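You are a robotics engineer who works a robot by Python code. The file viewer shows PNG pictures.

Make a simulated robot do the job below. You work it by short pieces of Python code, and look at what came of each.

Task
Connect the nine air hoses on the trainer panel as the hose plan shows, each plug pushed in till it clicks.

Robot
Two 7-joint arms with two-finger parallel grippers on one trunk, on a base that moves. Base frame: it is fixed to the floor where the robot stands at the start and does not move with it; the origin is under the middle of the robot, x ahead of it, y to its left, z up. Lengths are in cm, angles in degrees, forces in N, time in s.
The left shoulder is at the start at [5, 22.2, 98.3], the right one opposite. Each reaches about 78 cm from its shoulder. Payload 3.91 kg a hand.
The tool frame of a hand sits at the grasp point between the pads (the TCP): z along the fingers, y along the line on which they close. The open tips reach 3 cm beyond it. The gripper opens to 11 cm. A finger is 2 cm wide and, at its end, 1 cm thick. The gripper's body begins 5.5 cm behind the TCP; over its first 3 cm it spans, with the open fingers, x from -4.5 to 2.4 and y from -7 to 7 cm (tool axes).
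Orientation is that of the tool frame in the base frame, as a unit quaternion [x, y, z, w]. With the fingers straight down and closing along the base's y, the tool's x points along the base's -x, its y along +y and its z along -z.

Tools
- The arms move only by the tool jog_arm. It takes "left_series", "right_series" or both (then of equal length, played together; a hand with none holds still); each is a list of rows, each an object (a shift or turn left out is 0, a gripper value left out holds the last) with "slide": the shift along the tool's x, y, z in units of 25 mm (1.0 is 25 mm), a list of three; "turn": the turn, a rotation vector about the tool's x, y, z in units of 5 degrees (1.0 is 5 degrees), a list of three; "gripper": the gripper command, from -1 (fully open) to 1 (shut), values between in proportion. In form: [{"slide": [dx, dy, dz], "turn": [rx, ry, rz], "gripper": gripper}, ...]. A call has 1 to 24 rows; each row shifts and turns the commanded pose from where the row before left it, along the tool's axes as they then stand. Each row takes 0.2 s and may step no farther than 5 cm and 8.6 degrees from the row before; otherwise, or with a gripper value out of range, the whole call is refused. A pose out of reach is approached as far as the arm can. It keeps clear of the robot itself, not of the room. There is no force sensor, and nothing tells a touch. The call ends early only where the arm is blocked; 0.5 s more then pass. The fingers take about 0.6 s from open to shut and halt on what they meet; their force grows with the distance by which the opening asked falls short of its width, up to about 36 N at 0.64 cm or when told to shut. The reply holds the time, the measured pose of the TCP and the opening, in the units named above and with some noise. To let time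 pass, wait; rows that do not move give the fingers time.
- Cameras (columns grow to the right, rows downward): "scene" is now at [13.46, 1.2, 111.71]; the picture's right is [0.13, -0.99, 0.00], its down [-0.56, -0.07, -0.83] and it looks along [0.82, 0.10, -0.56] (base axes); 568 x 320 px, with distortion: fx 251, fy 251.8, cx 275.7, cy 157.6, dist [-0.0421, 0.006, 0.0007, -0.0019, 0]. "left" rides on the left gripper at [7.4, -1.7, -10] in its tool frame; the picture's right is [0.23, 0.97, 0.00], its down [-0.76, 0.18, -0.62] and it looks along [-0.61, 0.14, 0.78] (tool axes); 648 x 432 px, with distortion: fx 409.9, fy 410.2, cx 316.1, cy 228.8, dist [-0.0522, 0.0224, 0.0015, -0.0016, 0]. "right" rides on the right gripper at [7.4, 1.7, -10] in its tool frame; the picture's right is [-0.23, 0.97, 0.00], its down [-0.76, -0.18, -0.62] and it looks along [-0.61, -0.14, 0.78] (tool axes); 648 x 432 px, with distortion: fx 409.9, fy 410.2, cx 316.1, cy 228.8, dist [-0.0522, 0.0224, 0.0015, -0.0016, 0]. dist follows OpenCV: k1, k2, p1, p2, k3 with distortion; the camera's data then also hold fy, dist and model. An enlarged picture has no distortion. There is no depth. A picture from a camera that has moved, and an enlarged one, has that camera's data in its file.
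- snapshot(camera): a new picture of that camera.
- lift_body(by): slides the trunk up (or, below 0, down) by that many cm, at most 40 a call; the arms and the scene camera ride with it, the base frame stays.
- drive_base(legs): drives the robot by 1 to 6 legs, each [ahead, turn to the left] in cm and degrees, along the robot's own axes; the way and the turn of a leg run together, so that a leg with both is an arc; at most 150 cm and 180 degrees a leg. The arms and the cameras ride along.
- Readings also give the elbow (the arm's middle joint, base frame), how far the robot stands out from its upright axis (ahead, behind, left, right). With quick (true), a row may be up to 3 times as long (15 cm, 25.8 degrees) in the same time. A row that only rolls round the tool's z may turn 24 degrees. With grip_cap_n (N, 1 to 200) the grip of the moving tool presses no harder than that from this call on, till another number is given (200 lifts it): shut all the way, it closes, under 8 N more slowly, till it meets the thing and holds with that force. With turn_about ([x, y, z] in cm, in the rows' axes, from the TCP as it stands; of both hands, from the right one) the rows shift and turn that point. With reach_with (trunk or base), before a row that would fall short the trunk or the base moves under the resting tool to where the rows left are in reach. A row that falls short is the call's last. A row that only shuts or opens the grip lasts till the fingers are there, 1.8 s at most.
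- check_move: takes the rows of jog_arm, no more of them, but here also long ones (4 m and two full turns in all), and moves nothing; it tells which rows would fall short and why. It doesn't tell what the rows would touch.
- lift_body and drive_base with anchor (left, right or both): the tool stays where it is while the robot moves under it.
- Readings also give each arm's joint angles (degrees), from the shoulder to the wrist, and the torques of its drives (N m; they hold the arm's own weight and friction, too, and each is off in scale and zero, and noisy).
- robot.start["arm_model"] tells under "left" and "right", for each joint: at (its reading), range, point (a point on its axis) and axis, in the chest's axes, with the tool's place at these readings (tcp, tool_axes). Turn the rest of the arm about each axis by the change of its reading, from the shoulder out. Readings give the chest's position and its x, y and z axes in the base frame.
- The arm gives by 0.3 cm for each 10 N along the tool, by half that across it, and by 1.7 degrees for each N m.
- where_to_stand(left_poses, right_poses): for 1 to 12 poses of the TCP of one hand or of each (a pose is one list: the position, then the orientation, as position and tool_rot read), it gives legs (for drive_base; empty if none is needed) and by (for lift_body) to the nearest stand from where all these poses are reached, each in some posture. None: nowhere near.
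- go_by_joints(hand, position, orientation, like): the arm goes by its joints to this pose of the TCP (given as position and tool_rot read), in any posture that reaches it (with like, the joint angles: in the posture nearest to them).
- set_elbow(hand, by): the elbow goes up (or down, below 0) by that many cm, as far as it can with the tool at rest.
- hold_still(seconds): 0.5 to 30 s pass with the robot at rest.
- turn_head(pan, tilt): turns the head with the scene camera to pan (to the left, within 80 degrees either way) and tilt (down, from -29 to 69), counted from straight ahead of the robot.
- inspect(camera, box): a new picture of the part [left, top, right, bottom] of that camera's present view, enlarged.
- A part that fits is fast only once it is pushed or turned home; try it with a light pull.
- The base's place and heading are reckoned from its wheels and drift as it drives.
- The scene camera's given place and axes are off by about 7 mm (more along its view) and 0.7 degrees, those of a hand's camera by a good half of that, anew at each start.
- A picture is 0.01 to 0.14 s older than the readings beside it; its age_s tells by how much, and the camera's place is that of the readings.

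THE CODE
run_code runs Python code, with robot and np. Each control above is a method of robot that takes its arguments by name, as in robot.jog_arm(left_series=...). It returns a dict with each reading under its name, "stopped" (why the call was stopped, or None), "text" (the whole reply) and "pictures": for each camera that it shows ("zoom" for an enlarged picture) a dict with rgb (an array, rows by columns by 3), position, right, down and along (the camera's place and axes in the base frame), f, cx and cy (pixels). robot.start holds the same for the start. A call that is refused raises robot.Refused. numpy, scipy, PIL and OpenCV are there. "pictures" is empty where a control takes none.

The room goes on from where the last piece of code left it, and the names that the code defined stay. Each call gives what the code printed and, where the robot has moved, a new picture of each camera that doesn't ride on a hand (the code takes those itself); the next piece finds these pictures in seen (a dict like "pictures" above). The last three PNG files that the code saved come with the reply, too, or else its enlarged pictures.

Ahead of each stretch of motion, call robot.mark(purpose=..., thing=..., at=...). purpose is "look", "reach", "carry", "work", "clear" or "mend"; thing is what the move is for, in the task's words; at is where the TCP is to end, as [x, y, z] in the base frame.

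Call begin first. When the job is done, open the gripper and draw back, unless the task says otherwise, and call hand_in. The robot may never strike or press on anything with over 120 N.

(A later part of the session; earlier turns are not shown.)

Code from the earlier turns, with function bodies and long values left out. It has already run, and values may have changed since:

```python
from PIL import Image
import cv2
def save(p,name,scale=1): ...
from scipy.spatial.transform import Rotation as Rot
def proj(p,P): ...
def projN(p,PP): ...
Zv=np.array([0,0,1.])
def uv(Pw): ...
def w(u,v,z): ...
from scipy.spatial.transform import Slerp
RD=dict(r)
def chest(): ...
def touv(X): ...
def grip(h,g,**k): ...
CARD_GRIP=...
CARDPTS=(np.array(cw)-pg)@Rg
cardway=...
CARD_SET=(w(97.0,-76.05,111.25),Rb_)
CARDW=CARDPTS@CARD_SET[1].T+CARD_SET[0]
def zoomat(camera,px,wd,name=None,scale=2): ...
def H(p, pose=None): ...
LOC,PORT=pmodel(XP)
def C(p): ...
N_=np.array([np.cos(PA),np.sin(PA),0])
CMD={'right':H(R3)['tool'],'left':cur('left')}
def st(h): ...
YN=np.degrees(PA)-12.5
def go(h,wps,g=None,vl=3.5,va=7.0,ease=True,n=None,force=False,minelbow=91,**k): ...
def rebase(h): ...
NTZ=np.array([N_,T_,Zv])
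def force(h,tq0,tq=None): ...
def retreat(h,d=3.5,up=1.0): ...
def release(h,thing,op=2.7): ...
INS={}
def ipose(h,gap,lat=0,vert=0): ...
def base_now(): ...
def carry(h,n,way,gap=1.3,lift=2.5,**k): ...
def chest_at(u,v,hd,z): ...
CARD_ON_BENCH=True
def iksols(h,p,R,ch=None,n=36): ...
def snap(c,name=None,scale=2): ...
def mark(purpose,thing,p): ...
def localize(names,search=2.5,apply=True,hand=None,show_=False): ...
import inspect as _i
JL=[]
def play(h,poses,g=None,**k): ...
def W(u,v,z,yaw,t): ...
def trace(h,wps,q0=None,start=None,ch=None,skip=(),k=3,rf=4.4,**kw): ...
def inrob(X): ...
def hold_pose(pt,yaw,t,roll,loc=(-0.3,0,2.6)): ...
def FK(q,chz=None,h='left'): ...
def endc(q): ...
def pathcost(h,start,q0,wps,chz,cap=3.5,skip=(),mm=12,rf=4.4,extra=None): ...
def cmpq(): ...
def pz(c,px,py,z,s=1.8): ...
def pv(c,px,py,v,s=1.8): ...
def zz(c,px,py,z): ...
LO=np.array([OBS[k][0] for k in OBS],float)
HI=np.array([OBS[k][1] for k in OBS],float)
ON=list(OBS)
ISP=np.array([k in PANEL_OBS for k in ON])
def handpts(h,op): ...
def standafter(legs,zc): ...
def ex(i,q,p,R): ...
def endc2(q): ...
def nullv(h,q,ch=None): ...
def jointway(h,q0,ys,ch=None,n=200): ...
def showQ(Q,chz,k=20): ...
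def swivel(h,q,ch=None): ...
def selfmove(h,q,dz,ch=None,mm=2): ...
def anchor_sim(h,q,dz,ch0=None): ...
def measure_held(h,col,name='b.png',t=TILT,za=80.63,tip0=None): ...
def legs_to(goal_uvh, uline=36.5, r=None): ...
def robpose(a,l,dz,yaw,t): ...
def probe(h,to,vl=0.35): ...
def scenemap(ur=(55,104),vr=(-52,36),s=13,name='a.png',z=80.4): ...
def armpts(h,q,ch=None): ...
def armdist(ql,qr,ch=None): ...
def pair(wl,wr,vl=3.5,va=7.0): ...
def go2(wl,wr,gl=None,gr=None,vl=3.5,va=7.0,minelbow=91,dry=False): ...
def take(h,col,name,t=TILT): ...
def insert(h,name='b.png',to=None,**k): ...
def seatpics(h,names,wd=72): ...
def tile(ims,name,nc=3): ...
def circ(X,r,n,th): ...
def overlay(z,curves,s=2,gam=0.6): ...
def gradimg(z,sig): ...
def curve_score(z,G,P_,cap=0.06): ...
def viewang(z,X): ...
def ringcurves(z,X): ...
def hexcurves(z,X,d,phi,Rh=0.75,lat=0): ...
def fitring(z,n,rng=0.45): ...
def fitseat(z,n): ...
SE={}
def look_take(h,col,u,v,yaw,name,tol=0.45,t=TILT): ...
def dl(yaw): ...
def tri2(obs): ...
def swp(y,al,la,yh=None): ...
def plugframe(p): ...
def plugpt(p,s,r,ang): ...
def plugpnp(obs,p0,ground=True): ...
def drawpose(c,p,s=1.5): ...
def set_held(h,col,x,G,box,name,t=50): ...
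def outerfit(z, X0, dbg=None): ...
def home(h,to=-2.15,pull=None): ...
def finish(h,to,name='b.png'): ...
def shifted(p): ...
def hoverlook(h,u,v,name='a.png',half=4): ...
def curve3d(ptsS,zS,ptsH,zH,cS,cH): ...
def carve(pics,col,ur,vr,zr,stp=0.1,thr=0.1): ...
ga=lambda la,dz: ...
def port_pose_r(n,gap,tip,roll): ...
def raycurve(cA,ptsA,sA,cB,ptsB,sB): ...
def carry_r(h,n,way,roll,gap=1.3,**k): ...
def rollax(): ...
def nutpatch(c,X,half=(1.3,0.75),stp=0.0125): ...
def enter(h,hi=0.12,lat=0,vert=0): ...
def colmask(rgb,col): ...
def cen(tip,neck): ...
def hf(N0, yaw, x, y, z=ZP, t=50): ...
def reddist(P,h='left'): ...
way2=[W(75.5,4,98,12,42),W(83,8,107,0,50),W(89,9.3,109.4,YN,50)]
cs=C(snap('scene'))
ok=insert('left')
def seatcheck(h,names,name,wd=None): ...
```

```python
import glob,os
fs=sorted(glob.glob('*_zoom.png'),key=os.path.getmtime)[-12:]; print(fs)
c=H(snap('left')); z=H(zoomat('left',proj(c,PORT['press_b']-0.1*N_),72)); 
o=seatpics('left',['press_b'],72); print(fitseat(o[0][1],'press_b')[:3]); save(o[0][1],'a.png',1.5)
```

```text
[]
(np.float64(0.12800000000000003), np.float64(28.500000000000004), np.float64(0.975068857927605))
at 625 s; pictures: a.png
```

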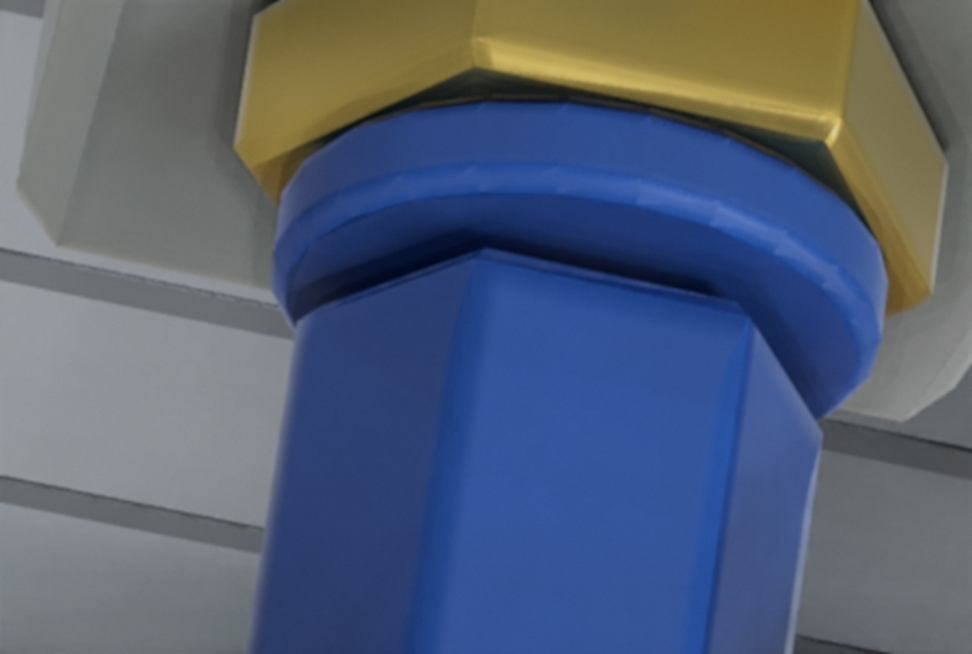

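```python
h='left'; I=INS[h]; p0,R0=CMD[h]; tq0=RD[h+'_joint torques']
print(NTZ@(ipose(h,-1.262)[0]-p0))
mark('work','V2 blue hose into PRESS',p0+0.3*N_)
play(h,[(p0+0.25*N_,R0)]); grip(h,1); print(RD[h+'_opening'],force(h,tq0))
o=seatpics(h,['press_b'],72); print('gripped',fitseat(o[0][1],'press_b')[:3]); zs_=[o[0][1]]
go(h,[(p0+1.25*N_,R0)],vl=0.35,ease=False); print(force(h,tq0))
o=seatpics(h,['press_b'],72); print('pushed',fitseat(o[0][1],'press_b')[:3]); zs_.append(o[0][1])
Image.fromarray(np.hstack([z['rgb'] for z in zs_]).astype(np.uint8)).save('a.png')
```

```text
[0.29 0.01 0.05]
1.39 [ 1.71  1.32 -0.05]
gripped (np.float64(0.12200000000000004), np.float64(27.0), np.float64(0.870951970316344))
[23.48  0.93  2.6 ]
pushed (np.float64(0.06200000000000001), np.float64(29.999999999999996), np.float64(0.9743077941613019))
at 627 s; pictures: scene, a.png
```

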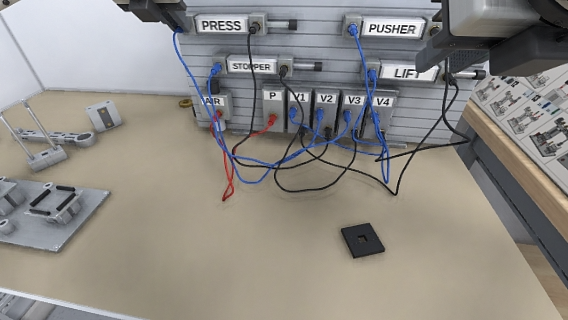

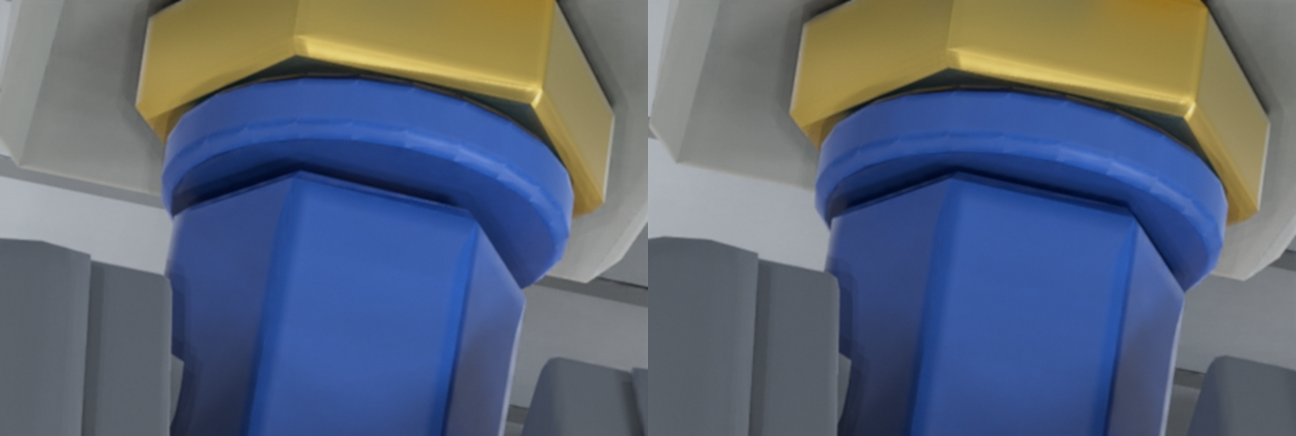

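```python
go(h,[(p0+0.2*N_,R0)],vl=0.5,ease=False); print(force(h,tq0))
o=seatpics(h,['press_b'],72); print('eased',fitseat(o[0][1],'press_b')[:3]); zs_=[o[0][1]]
release(h,'V2 blue hose',2.9)
o=seatpics(h,['press_b'],72); print('free',fitseat(o[0][1],'press_b')[:3]); zs_.append(o[0][1])
Image.fromarray(np.hstack([z['rgb'] for z in zs_]).astype(np.uint8)).save('a.png')
```

```text
[3.53 0.89 1.05]
eased (np.float64(0.07400000000000002), np.float64(28.500000000000004), np.float64(0.9710413445761006))
free (np.float64(0.08000000000000002), np.float64(28.500000000000004), np.float64(0.9718082215551955))
at 629 s; pictures: scene, a.png
```

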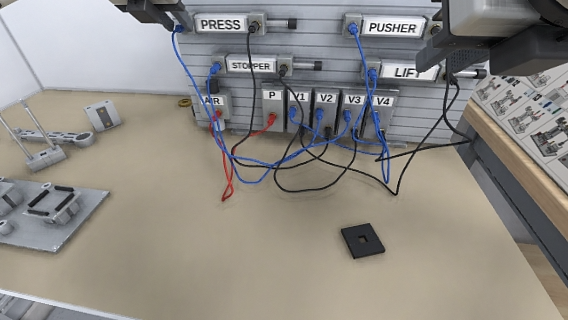

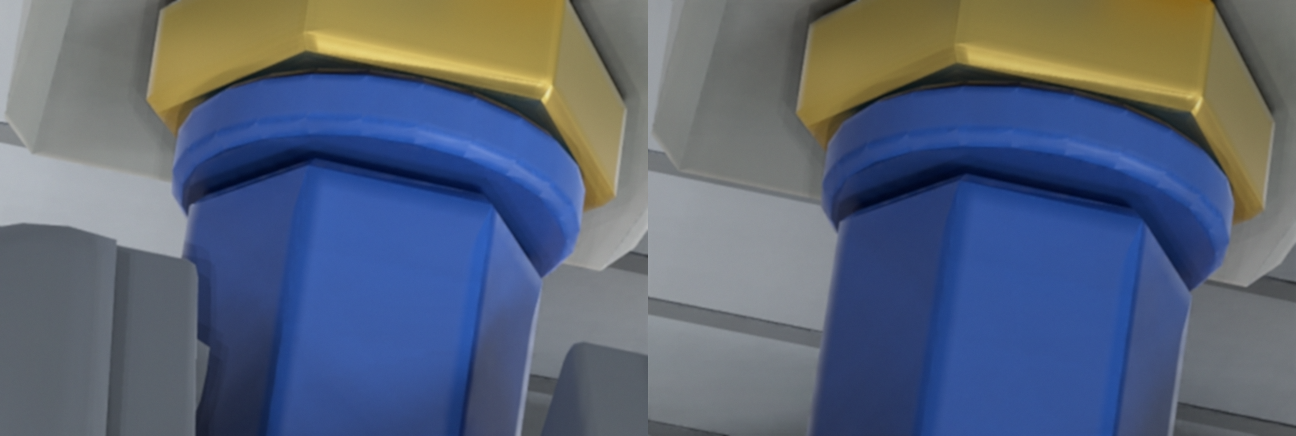

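```python
rebase('left')
for n in PORT:
    if n in SE:
        r=[]
        for z in SE[n]:
            dist=np.linalg.norm(PORT[n]-z['position'])
            if dist<27:
                try: d,phi,sc,im=fitseat(z,n); r.append('%.3f(%.2f,%dcm)'%(d,sc,dist))
                except Exception as e: r.append('x')
        print(n,r)
seatcheck('right',['air','p','v1b','v1k','v2b','v2k','v3b','v3k','v4b'],'a.png')
seatcheck('right',['v4k','stop_k','lift_b','lift_k','pusher_b','pusher_k'],'b.png')
```

```text
press_b ['0.128(0.97,15cm)', '0.128(0.98,15cm)', '0.122(0.87,15cm)', '0.062(0.97,15cm)', '0.074(0.97,15cm)', '0.080(0.97,15cm)']
press_k ['0.122(0.85,15cm)']
pusher_b ['0.074(0.97,16cm)']
pusher_k ['0.074(0.99,16cm)', '0.086(0.90,17cm)']
stop_b ['0.086(0.81,16cm)', '0.038(0.12,24cm)']
stop_k ['0.086(0.96,15cm)']
lift_b ['0.086(0.94,16cm)', '0.116(0.87,23cm)']
lift_k ['0.092(0.94,16cm)']
p []
v1k ['0.092(0.81,21cm)']
v1b []
v2k ['0.104(0.87,17cm)']
v2b ['0.062(0.93,16cm)']
v3k ['0.110(0.96,15cm)']
v3b ['0.086(0.89,15cm)']
v4k ['0.038(0.68,16cm)']
v4b ['0.098(0.99,11cm)', '0.074(0.95,17cm)']
air gap 0.050 phi 0 sc 0.95 dist 58
p gap 0.122 phi 22 sc 0.90 dist 50
v1b gap 0.068 phi 27 sc 0.95 dist 46
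v1k gap 0.116 phi 29 sc 0.91 dist 49
v2b gap 0.080 phi 33 sc 1.00 dist 44
v2k gap 0.128 phi 30 sc 0.90 dist 47
v3b gap 0.080 phi 34 sc 1.00 dist 42
v3k gap 0.110 phi 29 sc 0.95 dist 46
v4b out of view [350.07  11.29]
v4k gap 0.086 phi 29 sc 0.98 dist 45
stop_k out of view [ 80.56 -31.9 ]
lift_b out of view [301.59 -75.53]
lift_k out of view [ 520.39 -114.83]
pusher_b out of view [ 177.18 -193.51]
pusher_k out of view [ 460.9  -269.51]
at 629 s; pictures: a.png, b.png
```

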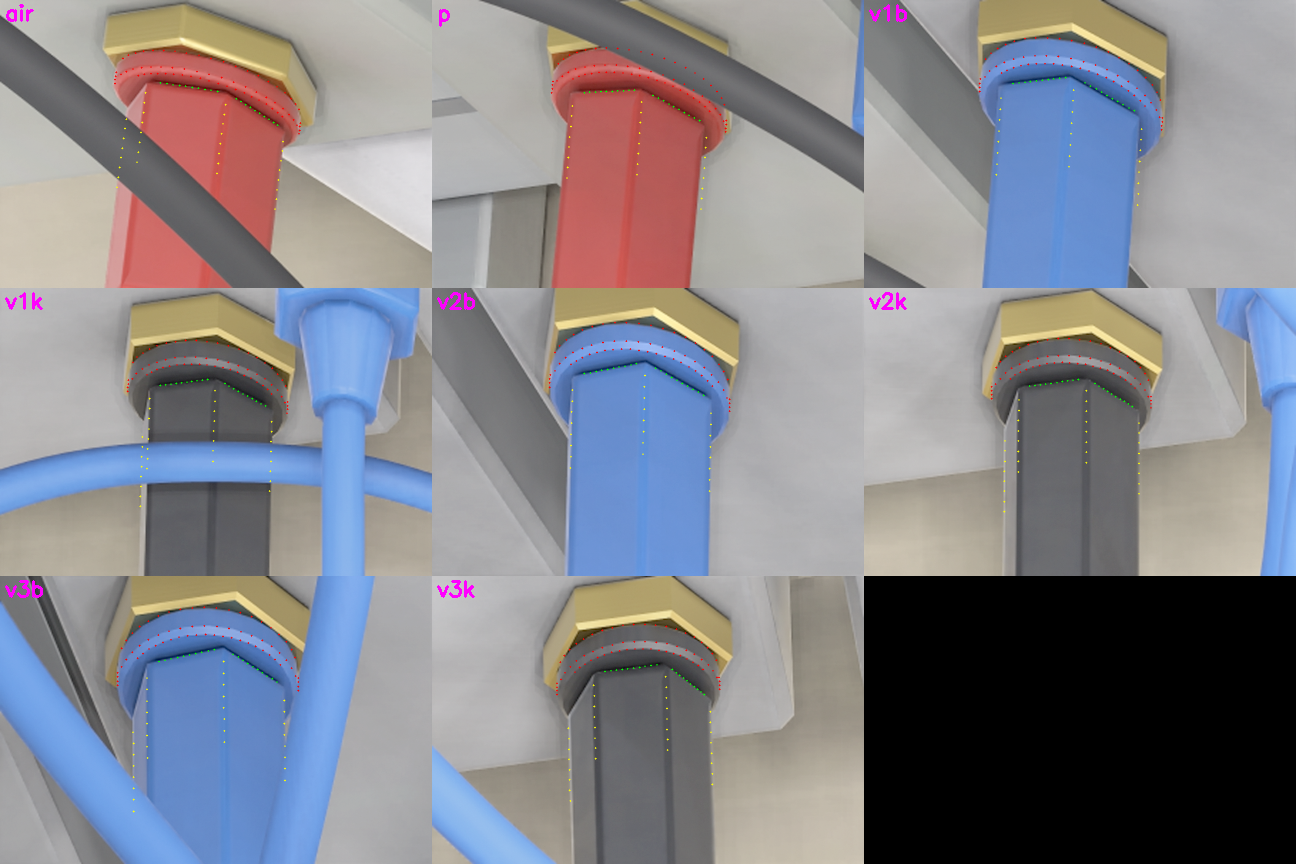

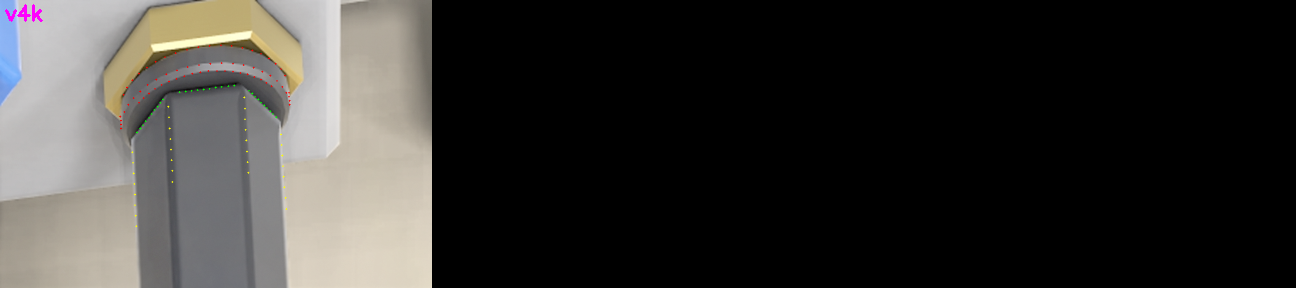

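```python
def rect(z,X,r=0.675,half=(0.9,0.45),s=300):
    # picture laid onto the horizontal plane r above the port's axis; rows: distance before the ring's face
    T_=NTZ[1]; a=np.arange(-0.25,half[1],1/s); b=np.arange(half[0],-half[0],-1/s); A,B=np.meshgrid(a,b,indexing='ij')
    PP=X+r*Zv-A[...,None]*N_+B[...,None]*T_; x,y=projN(z,PP)
    return cv2.remap(z['rgb'].astype(np.float32),x.astype(np.float32),y.astype(np.float32),cv2.INTER_CUBIC)
ims=[]
for n,i in [('stop_k',0),('pusher_k',0),('lift_k',0),('press_k',0),('v3k',0),('v2k',0),('v1k',0),('v4k',0),('press_b',0),('press_b',5)]:
    z=[z for z in SE[n] if np.linalg.norm(PORT[n]-z['position'])<27][i]; X,G=fitring(z,n); im=rect(z,X)
    im=np.clip(255*(np.clip(im,0,255)/(110 if n[-1]=='k' else 220))**0.7,0,255).astype(np.uint8); im=np.ascontiguousarray(im)
    for d in (0,0.05,0.1,0.15): y=int((d+0.25)*300); cv2.line(im,(0,y),(25,y),(255,0,0),1); cv2.line(im,(265,y),(275,y),(255,0,0),1)
    cv2.putText(im,n,(400,200),0,0.7,(255,0,255),2); ims.append(im)
Image.fromarray(np.vstack([np.hstack(ims[i:i+2]) for i in range(0,10,2)])).save('a.png')
```

```text
at 629 s; pictures: a.png
```

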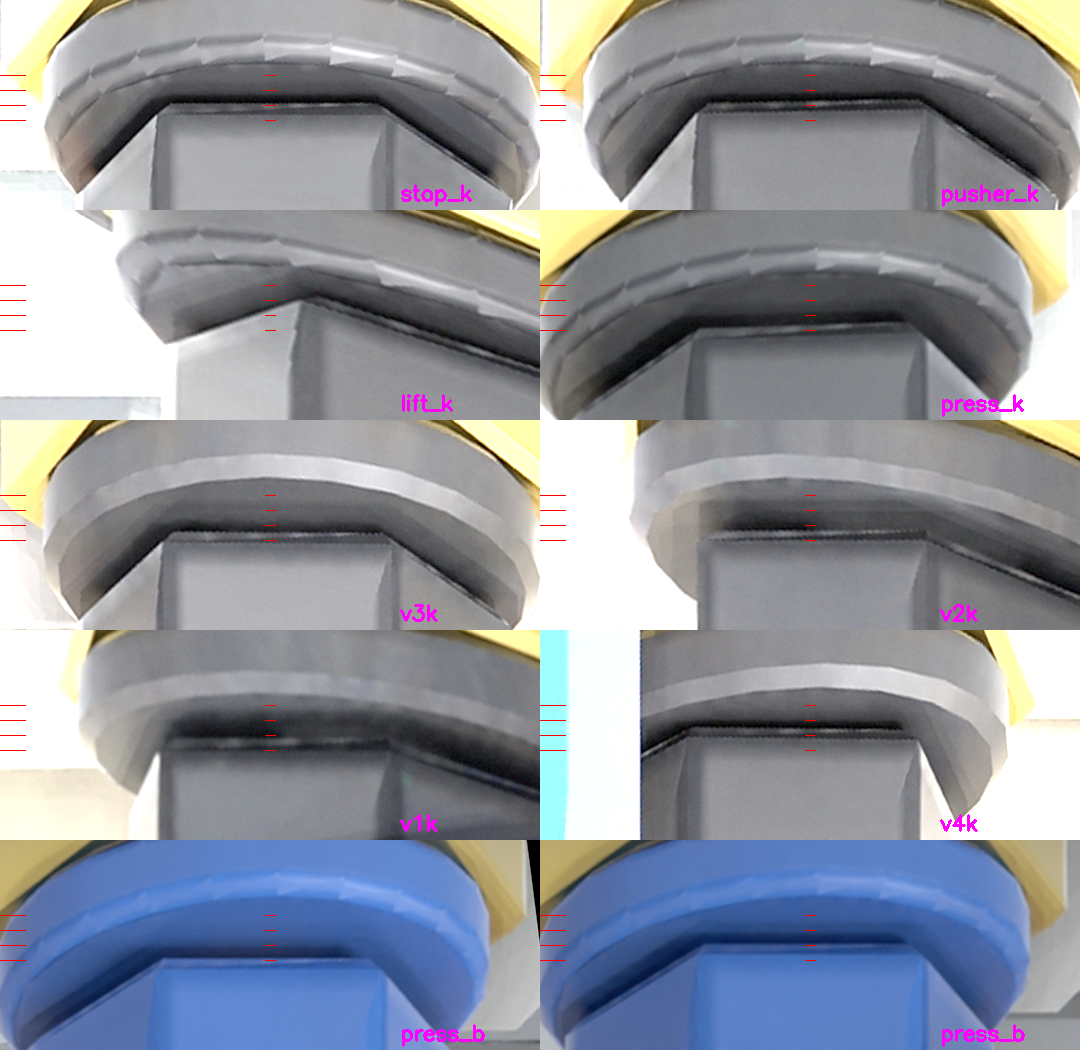

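```python
c=H(snap('left','b.png',1.5)); print(uv(c['position']))
def sideview(z,n,s=260,half=1.15):
    X,G=fitring(z,n); v=z['position']-X; vp=v-(v@N_)*N_; ang=np.degrees(np.arctan2(-(v@N_),np.linalg.norm(vp))); e=np.cross(N_,vp/np.linalg.norm(vp))
    a=np.arange(-0.6,1.0,1/s); b=np.arange(-half,half,1/s); A,B=np.meshgrid(a,b,indexing='ij')
    x,y=projN(z,X-A[...,None]*N_+B[...,None]*e); im=cv2.remap(z['rgb'].astype(np.float32),x.astype(np.float32),y.astype(np.float32),cv2.INTER_CUBIC)
    im=np.ascontiguousarray(np.clip(255*(np.clip(im,0,255)/(130 if n[-1]=='k' else 230))**0.7,0,255).astype(np.uint8))
    for d in (0,0.1,0.2):
        y=int((d+0.6)*s); cv2.line(im,(0,y),(50,y),(0,200,0),1); cv2.line(im,(im.shape[1]-50,y),(im.shape[1],y),(0,200,0),1)
    cv2.putText(im,'%s %.0f'%(n,ang),(5,im.shape[0]-10),0,0.7,(255,0,255),2); return im
ims=[]
for n in ['p','v1b','v1k','v2k','v3k','stop_k']:
    px=proj(c,PORT[n]-0.2*N_); dist=np.linalg.norm(PORT[n]-c['position']); print(n,px.round(),round(dist))
    z=H(zoomat('left',px,max(30,72*17/dist))); SE[n].append(z); ims.append(sideview(z,n))
Image.fromarray(np.vstack([np.hstack(ims[i:i+2]) for i in range(0,6,2)])).save('a.png')
```

```text
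[ 94.89  11.28 121.49]
p [471. 265.] 39
v1b [534. 272.] 40
v1k [524. 279.] 45
v2k [576. 288.] 49
v3k [626. 297.] 53
stop_k [601. 252.] 32
at 629 s; pictures: b.png, a.png
```

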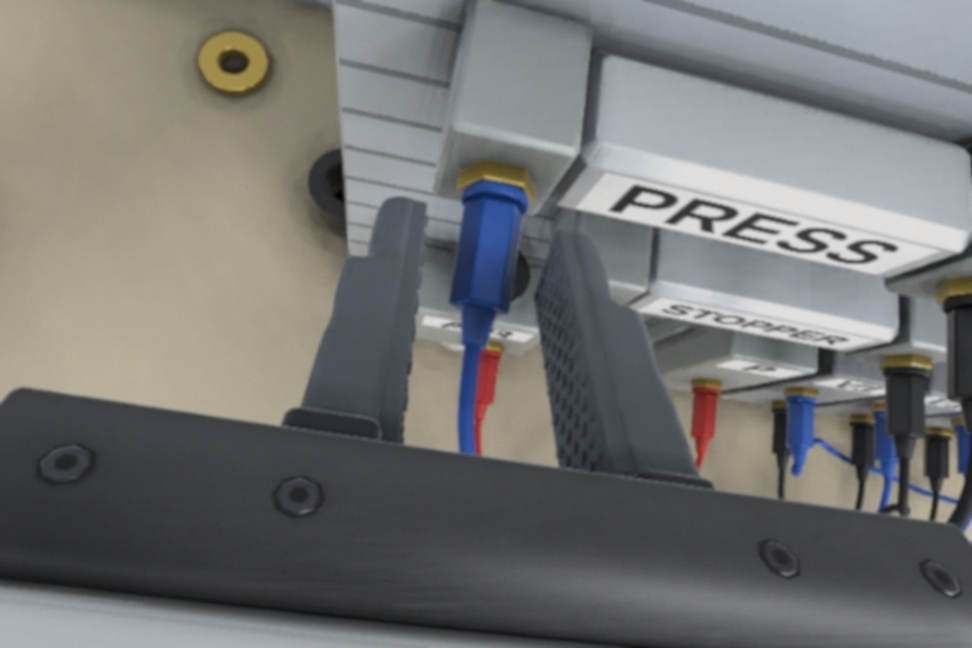

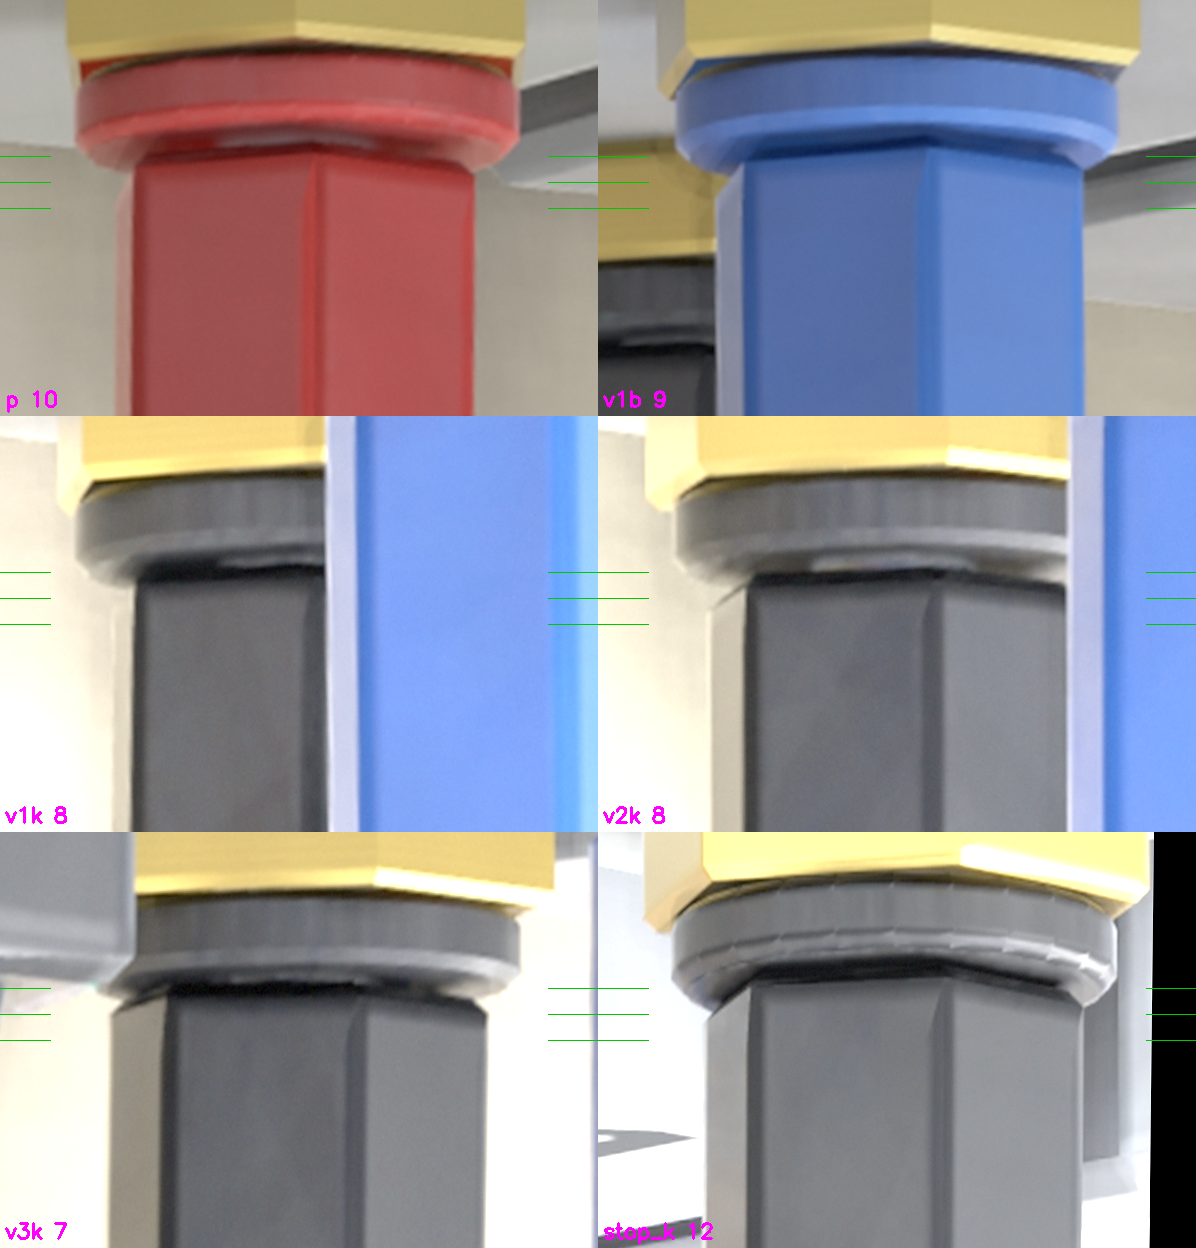

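```python
ims=[]
for n in ['press_k','air']:
    px=proj(c,PORT[n]-0.2*N_); dist=np.linalg.norm(PORT[n]-c['position']); print(n,px.round(),round(dist))
    z=H(zoomat('left',px,max(30,72*17/dist))); ims.append(cv2.resize((255*(z['rgb']/255.)**0.5).astype(np.uint8),None,fx=1,fy=1))
Image.fromarray(np.hstack(ims)).save('a.png')
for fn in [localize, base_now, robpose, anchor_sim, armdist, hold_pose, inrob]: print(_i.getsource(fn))
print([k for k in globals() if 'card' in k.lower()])
print(len(JL),[ (i,j['h'],uv(j['poses'][-1][0]).round().tolist()) for i,j in enumerate(JL[:40])])
```

```text
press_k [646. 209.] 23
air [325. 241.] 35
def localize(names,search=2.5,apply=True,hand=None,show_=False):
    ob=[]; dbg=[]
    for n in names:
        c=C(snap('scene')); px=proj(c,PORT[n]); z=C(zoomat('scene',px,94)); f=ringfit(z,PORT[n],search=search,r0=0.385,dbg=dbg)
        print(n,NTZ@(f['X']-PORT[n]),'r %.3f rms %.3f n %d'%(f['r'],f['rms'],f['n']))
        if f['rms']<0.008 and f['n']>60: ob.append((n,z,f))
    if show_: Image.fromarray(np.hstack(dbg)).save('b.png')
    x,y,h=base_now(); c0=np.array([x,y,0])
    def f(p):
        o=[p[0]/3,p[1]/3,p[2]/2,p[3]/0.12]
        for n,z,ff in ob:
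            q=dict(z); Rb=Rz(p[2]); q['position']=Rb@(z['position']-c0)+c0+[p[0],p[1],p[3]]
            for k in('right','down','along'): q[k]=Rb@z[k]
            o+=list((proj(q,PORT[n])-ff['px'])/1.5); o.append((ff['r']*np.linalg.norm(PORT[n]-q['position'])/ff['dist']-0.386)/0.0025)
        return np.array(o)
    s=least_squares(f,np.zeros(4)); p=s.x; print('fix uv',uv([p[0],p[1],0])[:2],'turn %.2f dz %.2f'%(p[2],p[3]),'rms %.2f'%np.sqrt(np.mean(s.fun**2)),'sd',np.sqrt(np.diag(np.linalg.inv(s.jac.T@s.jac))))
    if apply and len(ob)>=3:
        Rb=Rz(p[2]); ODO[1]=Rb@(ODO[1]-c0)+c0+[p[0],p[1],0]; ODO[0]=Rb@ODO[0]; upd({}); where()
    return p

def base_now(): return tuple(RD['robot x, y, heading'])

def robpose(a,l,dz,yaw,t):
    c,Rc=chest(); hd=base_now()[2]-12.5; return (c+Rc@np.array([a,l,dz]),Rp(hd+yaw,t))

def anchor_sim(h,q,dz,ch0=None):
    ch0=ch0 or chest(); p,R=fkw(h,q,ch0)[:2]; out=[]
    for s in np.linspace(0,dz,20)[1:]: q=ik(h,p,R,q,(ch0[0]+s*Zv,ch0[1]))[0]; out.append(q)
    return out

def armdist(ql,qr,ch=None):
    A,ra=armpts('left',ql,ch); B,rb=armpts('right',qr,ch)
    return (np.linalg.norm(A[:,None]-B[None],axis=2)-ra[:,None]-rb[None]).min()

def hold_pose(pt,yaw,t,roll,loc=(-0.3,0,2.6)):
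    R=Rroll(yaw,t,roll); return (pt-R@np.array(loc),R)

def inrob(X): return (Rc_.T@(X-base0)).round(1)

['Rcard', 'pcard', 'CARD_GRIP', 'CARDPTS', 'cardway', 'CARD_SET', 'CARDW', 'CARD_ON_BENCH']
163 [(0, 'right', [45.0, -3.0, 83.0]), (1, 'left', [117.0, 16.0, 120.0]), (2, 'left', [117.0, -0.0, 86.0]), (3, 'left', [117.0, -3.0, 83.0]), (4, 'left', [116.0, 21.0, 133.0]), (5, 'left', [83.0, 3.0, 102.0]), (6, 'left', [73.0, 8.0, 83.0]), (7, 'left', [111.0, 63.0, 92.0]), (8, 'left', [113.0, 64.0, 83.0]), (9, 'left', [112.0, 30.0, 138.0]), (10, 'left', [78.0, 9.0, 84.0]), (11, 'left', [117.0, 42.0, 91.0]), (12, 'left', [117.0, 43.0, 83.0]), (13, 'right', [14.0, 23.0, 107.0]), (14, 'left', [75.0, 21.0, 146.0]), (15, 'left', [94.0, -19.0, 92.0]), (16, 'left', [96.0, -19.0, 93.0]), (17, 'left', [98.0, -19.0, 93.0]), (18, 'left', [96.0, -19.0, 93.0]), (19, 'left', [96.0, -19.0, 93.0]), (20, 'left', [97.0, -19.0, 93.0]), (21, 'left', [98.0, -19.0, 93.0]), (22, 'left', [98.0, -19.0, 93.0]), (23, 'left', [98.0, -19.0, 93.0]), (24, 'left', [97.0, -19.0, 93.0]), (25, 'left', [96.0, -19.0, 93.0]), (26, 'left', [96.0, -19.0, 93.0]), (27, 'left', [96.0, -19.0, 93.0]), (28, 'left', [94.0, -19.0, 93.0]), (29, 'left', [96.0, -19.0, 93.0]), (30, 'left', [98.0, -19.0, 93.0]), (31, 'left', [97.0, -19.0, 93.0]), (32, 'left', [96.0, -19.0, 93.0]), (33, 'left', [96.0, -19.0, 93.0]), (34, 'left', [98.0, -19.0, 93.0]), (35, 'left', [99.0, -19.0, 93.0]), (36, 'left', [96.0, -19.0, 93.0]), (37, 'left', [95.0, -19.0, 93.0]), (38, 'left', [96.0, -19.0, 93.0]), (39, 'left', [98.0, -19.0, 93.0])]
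at 629 s; pictures: a.png
```

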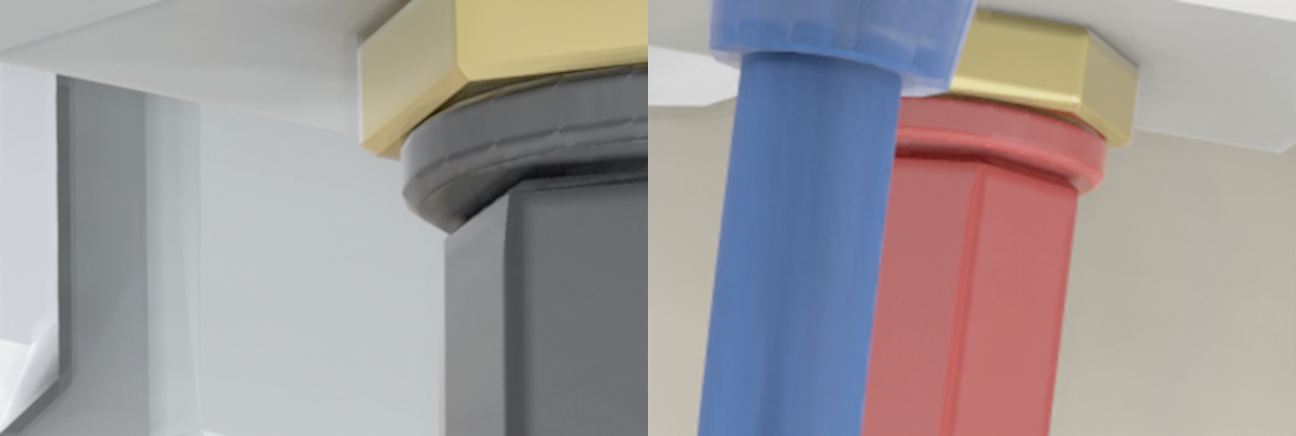

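```python
out={}
for i,j in enumerate(JL):
    p,R=j['poses'][-1]; tip=p+R@np.array([1.25,0,4.85])
    for n,X in PORT.items():
        d=NTZ@(tip-X)
        if -2.2<d[0]<3.5 and abs(d[1])<1.0 and abs(d[2])<1.0: out.setdefault(n,[]).append('%s%.2f'%(j['h'][0],d[0]))
for n,v in out.items(): print(n,' '.join(v))
```

```text
v2b l-1.41 l0.69 l2.34 l0.99 l0.83 l1.89 l2.29 l2.59 l2.89 l1.14 l0.99 l0.59 l0.19 l-1.11 l0.93 l2.63 l1.26 l1.04 l0.85 l2.63 l3.23 l0.99 l-0.57 l1.09 l2.64 l1.55
v3k r-1.26 r0.95 r2.50 r1.38 r1.23 r1.03 r0.81 r-0.45 r0.74 r2.14 r1.18
v3b l-1.57 l0.39 l1.94 l0.90 l0.75
lift_b l-1.33 l0.36 l2.11 l0.77
pusher_k r-1.45 r0.40 r1.80 r0.85
air l-1.31 l0.74 l2.34 l1.13
pusher_b r-1.60 r0.22 r1.72 r0.72
lift_k r-1.37 r0.50 r1.95 r1.00
stop_k r-1.30 r0.60 r2.05 r1.09
press_k l-1.35 l0.34 l1.89 l0.77
stop_b l-1.48 l0.06 l1.61 l0.51
press_b l-1.46 l0.18 l1.73 l0.57 l0.79 l1.79 l0.74
at 629 s; pictures: none, as the robot has not moved
```

```python
A_=np.array([71.1,-10.5]); eb=np.array([0.945,-0.327]); es=np.array([0.327,0.945])
def cardc(P):
    Q=touv(np.atleast_2d(P)); return np.column_stack([(Q[:,:2]-A_)@eb,(Q[:,:2]-A_)@es,Q[:,2]])
CP=cardc(CARDPTS@CARD_GRIP[1].T+CARD_GRIP[0]); print(CP.shape,CP.min(0),CP.max(0)); print(CP[np.abs(CP[:,1]-CP[:,1].min())<0.6].round(1).tolist())
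print(cardc(CARD_GRIP[0]))
save(robot.start['pictures']['scene'],'a.png',2)
cs=C(snap('scene')); zs=C(zoomat('scene',proj(cs,w(86,-6,88)),220,'b.png',2)); cr=H(snap('right')); zr=H(zoomat('right',(130,160),260,'c.png',1.7))
for k in ('baseplate','block','blocks','rodbase','rod1','rod2','bench','post','postL','tool','pins','armpart','cup','footL'): i=ON.index(k); print(k,LO[i],HI[i],ISP[i])
```

```text
(440, 3) [-0.02 -0.33 79.5 ] [ 19.03  41.69 105.74]
[[0.0, -0.3, 79.5], [1.4, -0.3, 81.9], [2.8, -0.3, 84.3], [4.2, -0.3, 86.7], [5.5, -0.3, 89.0], [6.9, -0.3, 91.4], [8.3, -0.3, 93.8], [9.7, -0.3, 96.2], [11.0, -0.3, 98.6], [12.4, -0.3, 101.0], [13.8, -0.3, 103.4], [15.2, -0.3, 105.7], [0.0, -0.3, 79.5], [2.7, -0.3, 79.5], [5.5, -0.3, 79.5], [8.2, -0.3, 79.5], [10.9, -0.3, 79.5], [13.6, -0.3, 79.5], [16.3, -0.3, 79.5], [19.0, -0.3, 79.5]]
[[ 14.6   17.58 105.14]]
baseplate [66. 23. 80.] [81.  53.  85.5] False
block [101.5  38.5  80. ] [109.5  46.   87.5] False
blocks [  62. -100.   85.] [ 79. -70.  89.] False
rodbase [84. 42. 80.] [93.  50.  83.5] False
rod1 [86.  46.4 80. ] [87.4 48.  96.2] False
rod2 [89.7 43.5 80. ] [91.1 45.  96.3] False
bench [  53. -250.   75.] [125.  -58.   85.3] False
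post [72.8 40.5 80. ] [75.4 43.1 89.3] False
postL [105.8  -0.8  80. ] [108.9   2.5 143. ] True
tool [76.01 62.03 80.  ] [81.01 67.03 95.96] False
pins [87. 67. 80.] [98. 83. 87.] False
armpart [94.3 39.3 80. ] [100.5  68.   84. ] False
cup [109.9  12.5  80. ] [114.2  16.9  85. ] False
footL [101.    -1.75  80.  ] [120.3    3.3   81.35] False
at 629 s; pictures: a.png, b.png, c.png
```

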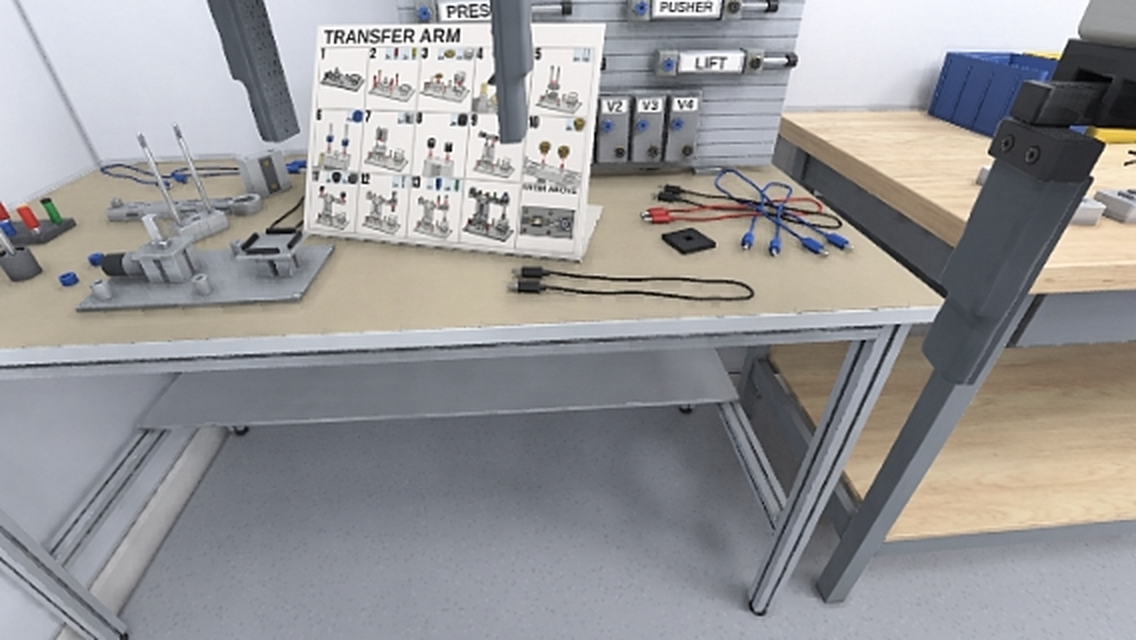

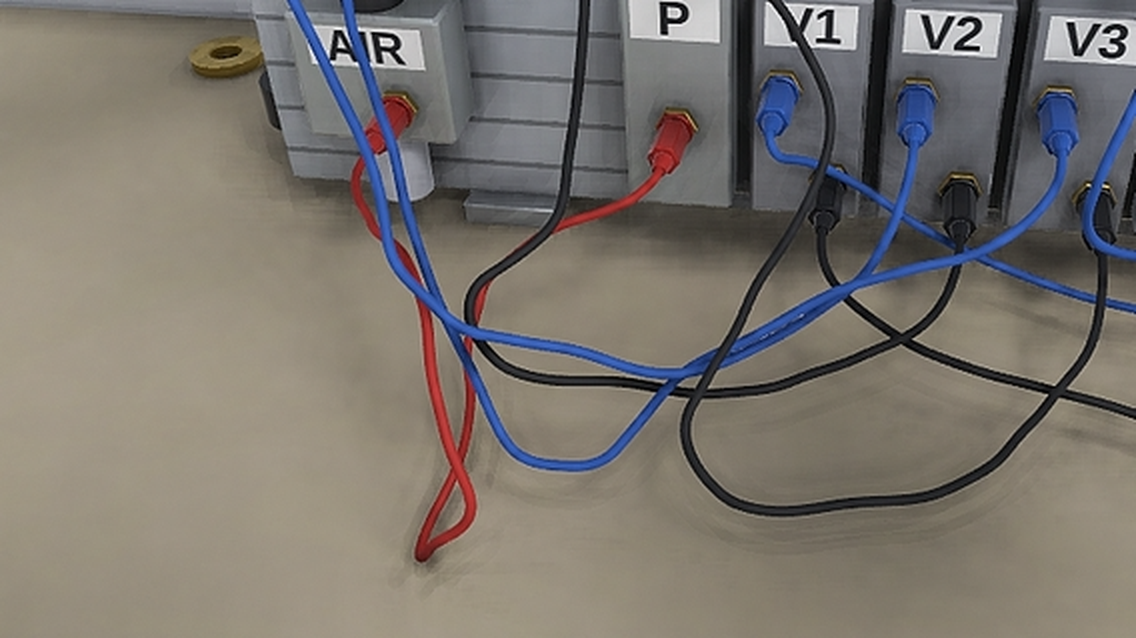

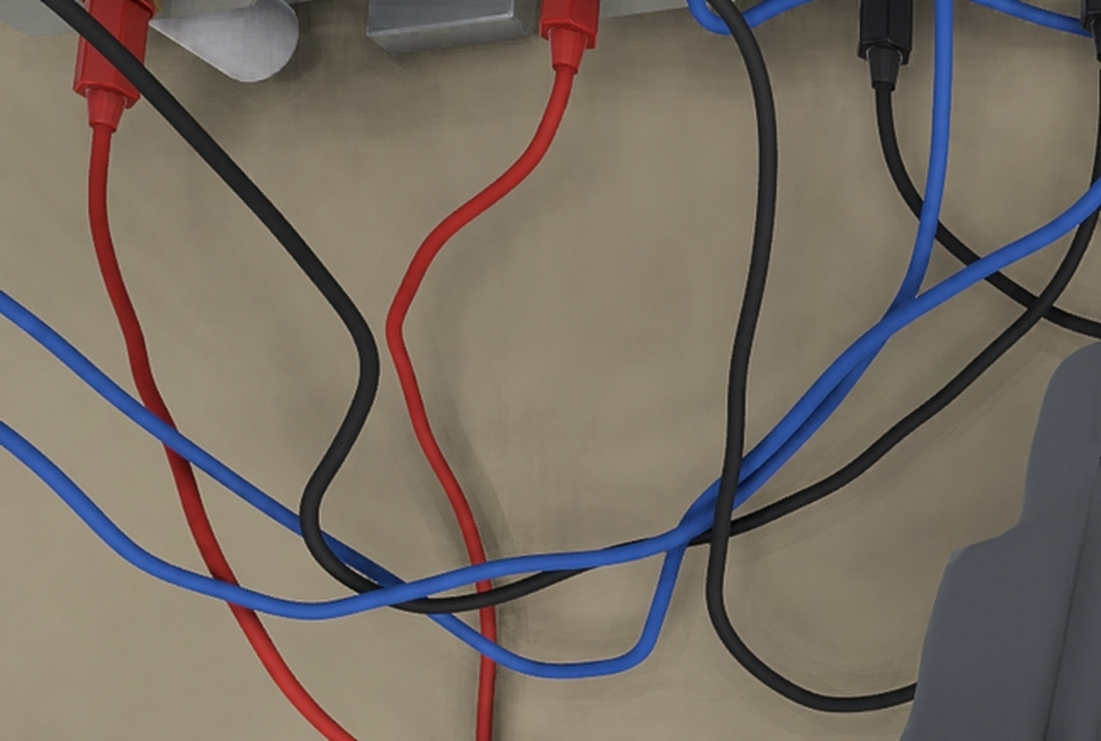

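```python
wl=[retreat('left',4,1.5),W(86,16,112,-15,50),W(76,27,106,-40,50),W(69,33,102,-50,50)]
ql,_=trace('left',wl,k=2)
chB=chest_at(43.7,-16.75,-1.1,120.3); print(uv(chest()[0]),uv(chB[0]))
c0,Rc0=chest(); q0=np.array(RD['right_joint angles'])
pB=(CMD['right'][0]+chB[0]-c0,CMD['right'][1]); print(uv(pB[0]))
pre=(CARD_SET[0]-8*CARD_SET[1][:,2],CARD_SET[1]); print(uv(pre[0]))
mid=(w(86,-62,124),Slerp([0,1],Rot.from_matrix([pB[1],pre[1]]))(0.6).as_matrix())
qg,_=trace('right',[mid,pre,CARD_SET],q0=q0,start=pB,ch=chB,k=2)
for sw,q,m,E in iksols('right',*CARD_SET,ch=chB,n=12):
    if m>3: print(sw,q.round(),round(m),uv(E).round())
```

```text
1 [ 95.   9. 114.] [ 116.   49.  -86.   87. -104.   74.   37.] e 0.0 m 40 E [ 60.  26. 114.] 4.6 ('hand', 'press')
3 [ 89.  13. 113.] [116.  63. -83.  98. -97.  73.  28.] e 0.0 m 41 E [ 55.  31. 111.] 9.2 ('hand', 'press')
5 [ 84.  18. 111.] [115.  76. -80. 103. -86.  72.  13.] e 0.0 m 40 E [ 49.  34. 108.] 15.1 ('hand', 'press')
7 [ 80.  22. 109.] [112.  88. -80. 102. -73.  72. -10.] e 0.0 m 41 E [ 44.  35. 106.] 20.8 ('hand', 'baseplate')
9 [ 76.  27. 106.] [111.  96. -82.  98. -60.  77. -32.] e 0.0 m 37 E [ 40.  35. 104.] 17.8 ('hand', 'post')
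11 [ 72.  31. 103.] [110. 103. -83.  93. -54.  85. -48.] e 0.0 m 30 E [ 36.  35. 103.] 14.5 ('hand', 'post')
13 [ 69.  33. 102.] [110. 106. -85.  90. -51.  89. -56.] e 0.0 m 25 E [ 35.  35. 102.] 12.6 ('hand', 'post')
worst (np.float64(1.7), ('hand', 'press'), 0) maxerr 0.01 n 14
[ 34.95 -16.59 104.4 ] [ 43.7  -16.75 120.3 ]
[ 84.75 -30.16 125.9 ]
[ 91.73 -78.89 116.56]
1 [ 84. -36. 126.] [ 112.   58.  -70.  130. -101.   91.   68.] e 0.0 m 13 E [ 64. -64. 127.] 17.0 ('hand', 'plan')
3 [ 84. -43. 126.] [108.  73. -67. 129. -95.  84.  56.] e 0.0 m 15 E [ 58. -67. 124.] 17.0 ('hand', 'plan')
5 [ 84. -49. 125.] [106.  84. -67. 123. -89.  79.  43.] e 0.0 m 21 E [ 52. -69. 122.] 17.6 ('hand', 'plan')
7 [ 85. -56. 125.] [104.  90. -68. 113. -83.  76.  29.] e 0.0 m 30 E [ 49. -69. 121.] 18.2 ('hand', 'panel')
9 [ 86. -62. 124.] [102.  92. -69. 101. -77.  75.  17.] e 0.0 m 39 E [ 49. -69. 121.] 18.6 ('hand', 'panel')
11 [ 87. -69. 122.] [100.  90. -71.  83. -71.  77.   4.] e 0.0 m 38 E [ 50. -69. 121.] 20.6 ('hand', 'panel')
13 [ 89. -76. 119.] [ 98.  83. -73.  60. -66.  80. -11.] e 0.0 m 34 E [ 53. -68. 122.] 23.7 ('hand', 'panel')
15 [ 92. -79. 116.] [ 96.  72. -74.  37. -63.  83. -21.] e 0.0 m 32 E [ 59. -67. 122.] 19.7 ('hand', 'bin')
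17 [ 96. -77. 112.] [ 90.  67. -74.  36. -60.  76. -22.] e 0.0 m 33 E [ 61. -66. 121.] 17.5 ('hand', 'bin')
18 [ 97. -76. 111.] [ 88.  67. -74.  36. -59.  74. -22.] e 0.0 m 34 E [ 61. -66. 120.] 17.1 ('hand', 'bin')
worst (np.float64(16.9), ('hand', 'plan'), 0) maxerr 0.02 n 19
0.0 [ 69.  47.  16.  37.  48. -97. 156.] 16 [ 67. -62. 115.]
0.0 [  69.   47.   16.   37. -132.   97.  -24.] 18 [ 67. -62. 115.]
30.0 [ 68.  56. -12.  37.  76. -88. 160.] 12 [ 64. -64. 116.]
30.0 [  68.   56.  -12.   37. -104.   88.  -20.] 27 [ 64. -64. 116.]
60.0 [ 77.  64. -49.  37. 105. -79. 160.] 12 [ 62. -65. 118.]
60.0 [ 77.  64. -49.  37. -75.  79. -20.] 35 [ 62. -65. 118.]
90.0 [ 99.  67. -97.  37. 135. -71. 155.] 17 [ 61. -66. 122.]
90.0 [ 99.  67. -97.  37. -45.  71. -25.] 35 [ 61. -66. 122.]
120.0 [ 117.   62. -142.   37.  -14.   66.  -33.] 5 [ 62. -65. 126.]
120.0 [-63. 118.  38.  37. -14.  66. -33.] 3 [ 62. -65. 126.]
150.0 [ -56.  126.    4.   37. -161.  -66.  136.] 3 [ 64. -63. 128.]
150.0 [-56. 126.   4.  37.  19.  66. -44.] 10 [ 64. -63. 128.]
180.0 [ -59.  135.  -23.   37. -129.  -72.  128.] 7 [ 66. -61. 129.]
180.0 [-59. 135. -23.  37.  51.  72. -52.] 7 [ 66. -61. 129.]
210.0 [ 114.   37.  133.   37. -100.  -80.  124.] 14 [ 69. -59. 128.]
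210.0 [114.  37. 133.  37.  80.  80. -56.] 14 [ 69. -59. 128.]
240.0 [105.  33. 110.  37. -71. -90. 125.] 25 [ 71. -57. 126.]
240.0 [105.  33. 110.  37. 109.  90. -55.] 25 [ 71. -57. 126.]
270.0 [ 94.  31.  87.  37. -43. -98. 130.] 17 [ 72. -57. 122.]
270.0 [ 94.  31.  87.  37. 137.  98. -50.] 17 [ 72. -57. 122.]
300.0 [  83.   34.   64.   37.  -13. -102.  138.] 13 [ 72. -57. 118.]
330.0 [  75.   39.   41.   37.   18. -102.  148.] 13 [ 70. -59. 116.]
at 629 s; pictures: none, as the robot has not moved
```

```python
print(type(CARD_ON_BENCH), CARD_ON_BENCH if not isinstance(CARD_ON_BENCH,dict) else CARD_ON_BENCH.keys())
mark('clear','V2 blue hose',wl[-1][0])
go('left',wl); st('left')
cl=H(snap('left','a.png',1.8)); cs=C(snap('scene','b.png',2)); cr=H(snap('right','c.png',1.8))
```

```text
<class 'bool'> True
left cmd [ 69.  33. 102.] dev [-0.26 -0.09  0.11] [-0.18  0.   -0.32] op 2.95 q [108. 106. -82.  90. -51.  90. -56.] tq [1.99, -3.44, 4.8, 0.31, 0.52, -0.35, -0.06] t 631.8
at 632 s; pictures: scene, a.png, b.png, c.png
```

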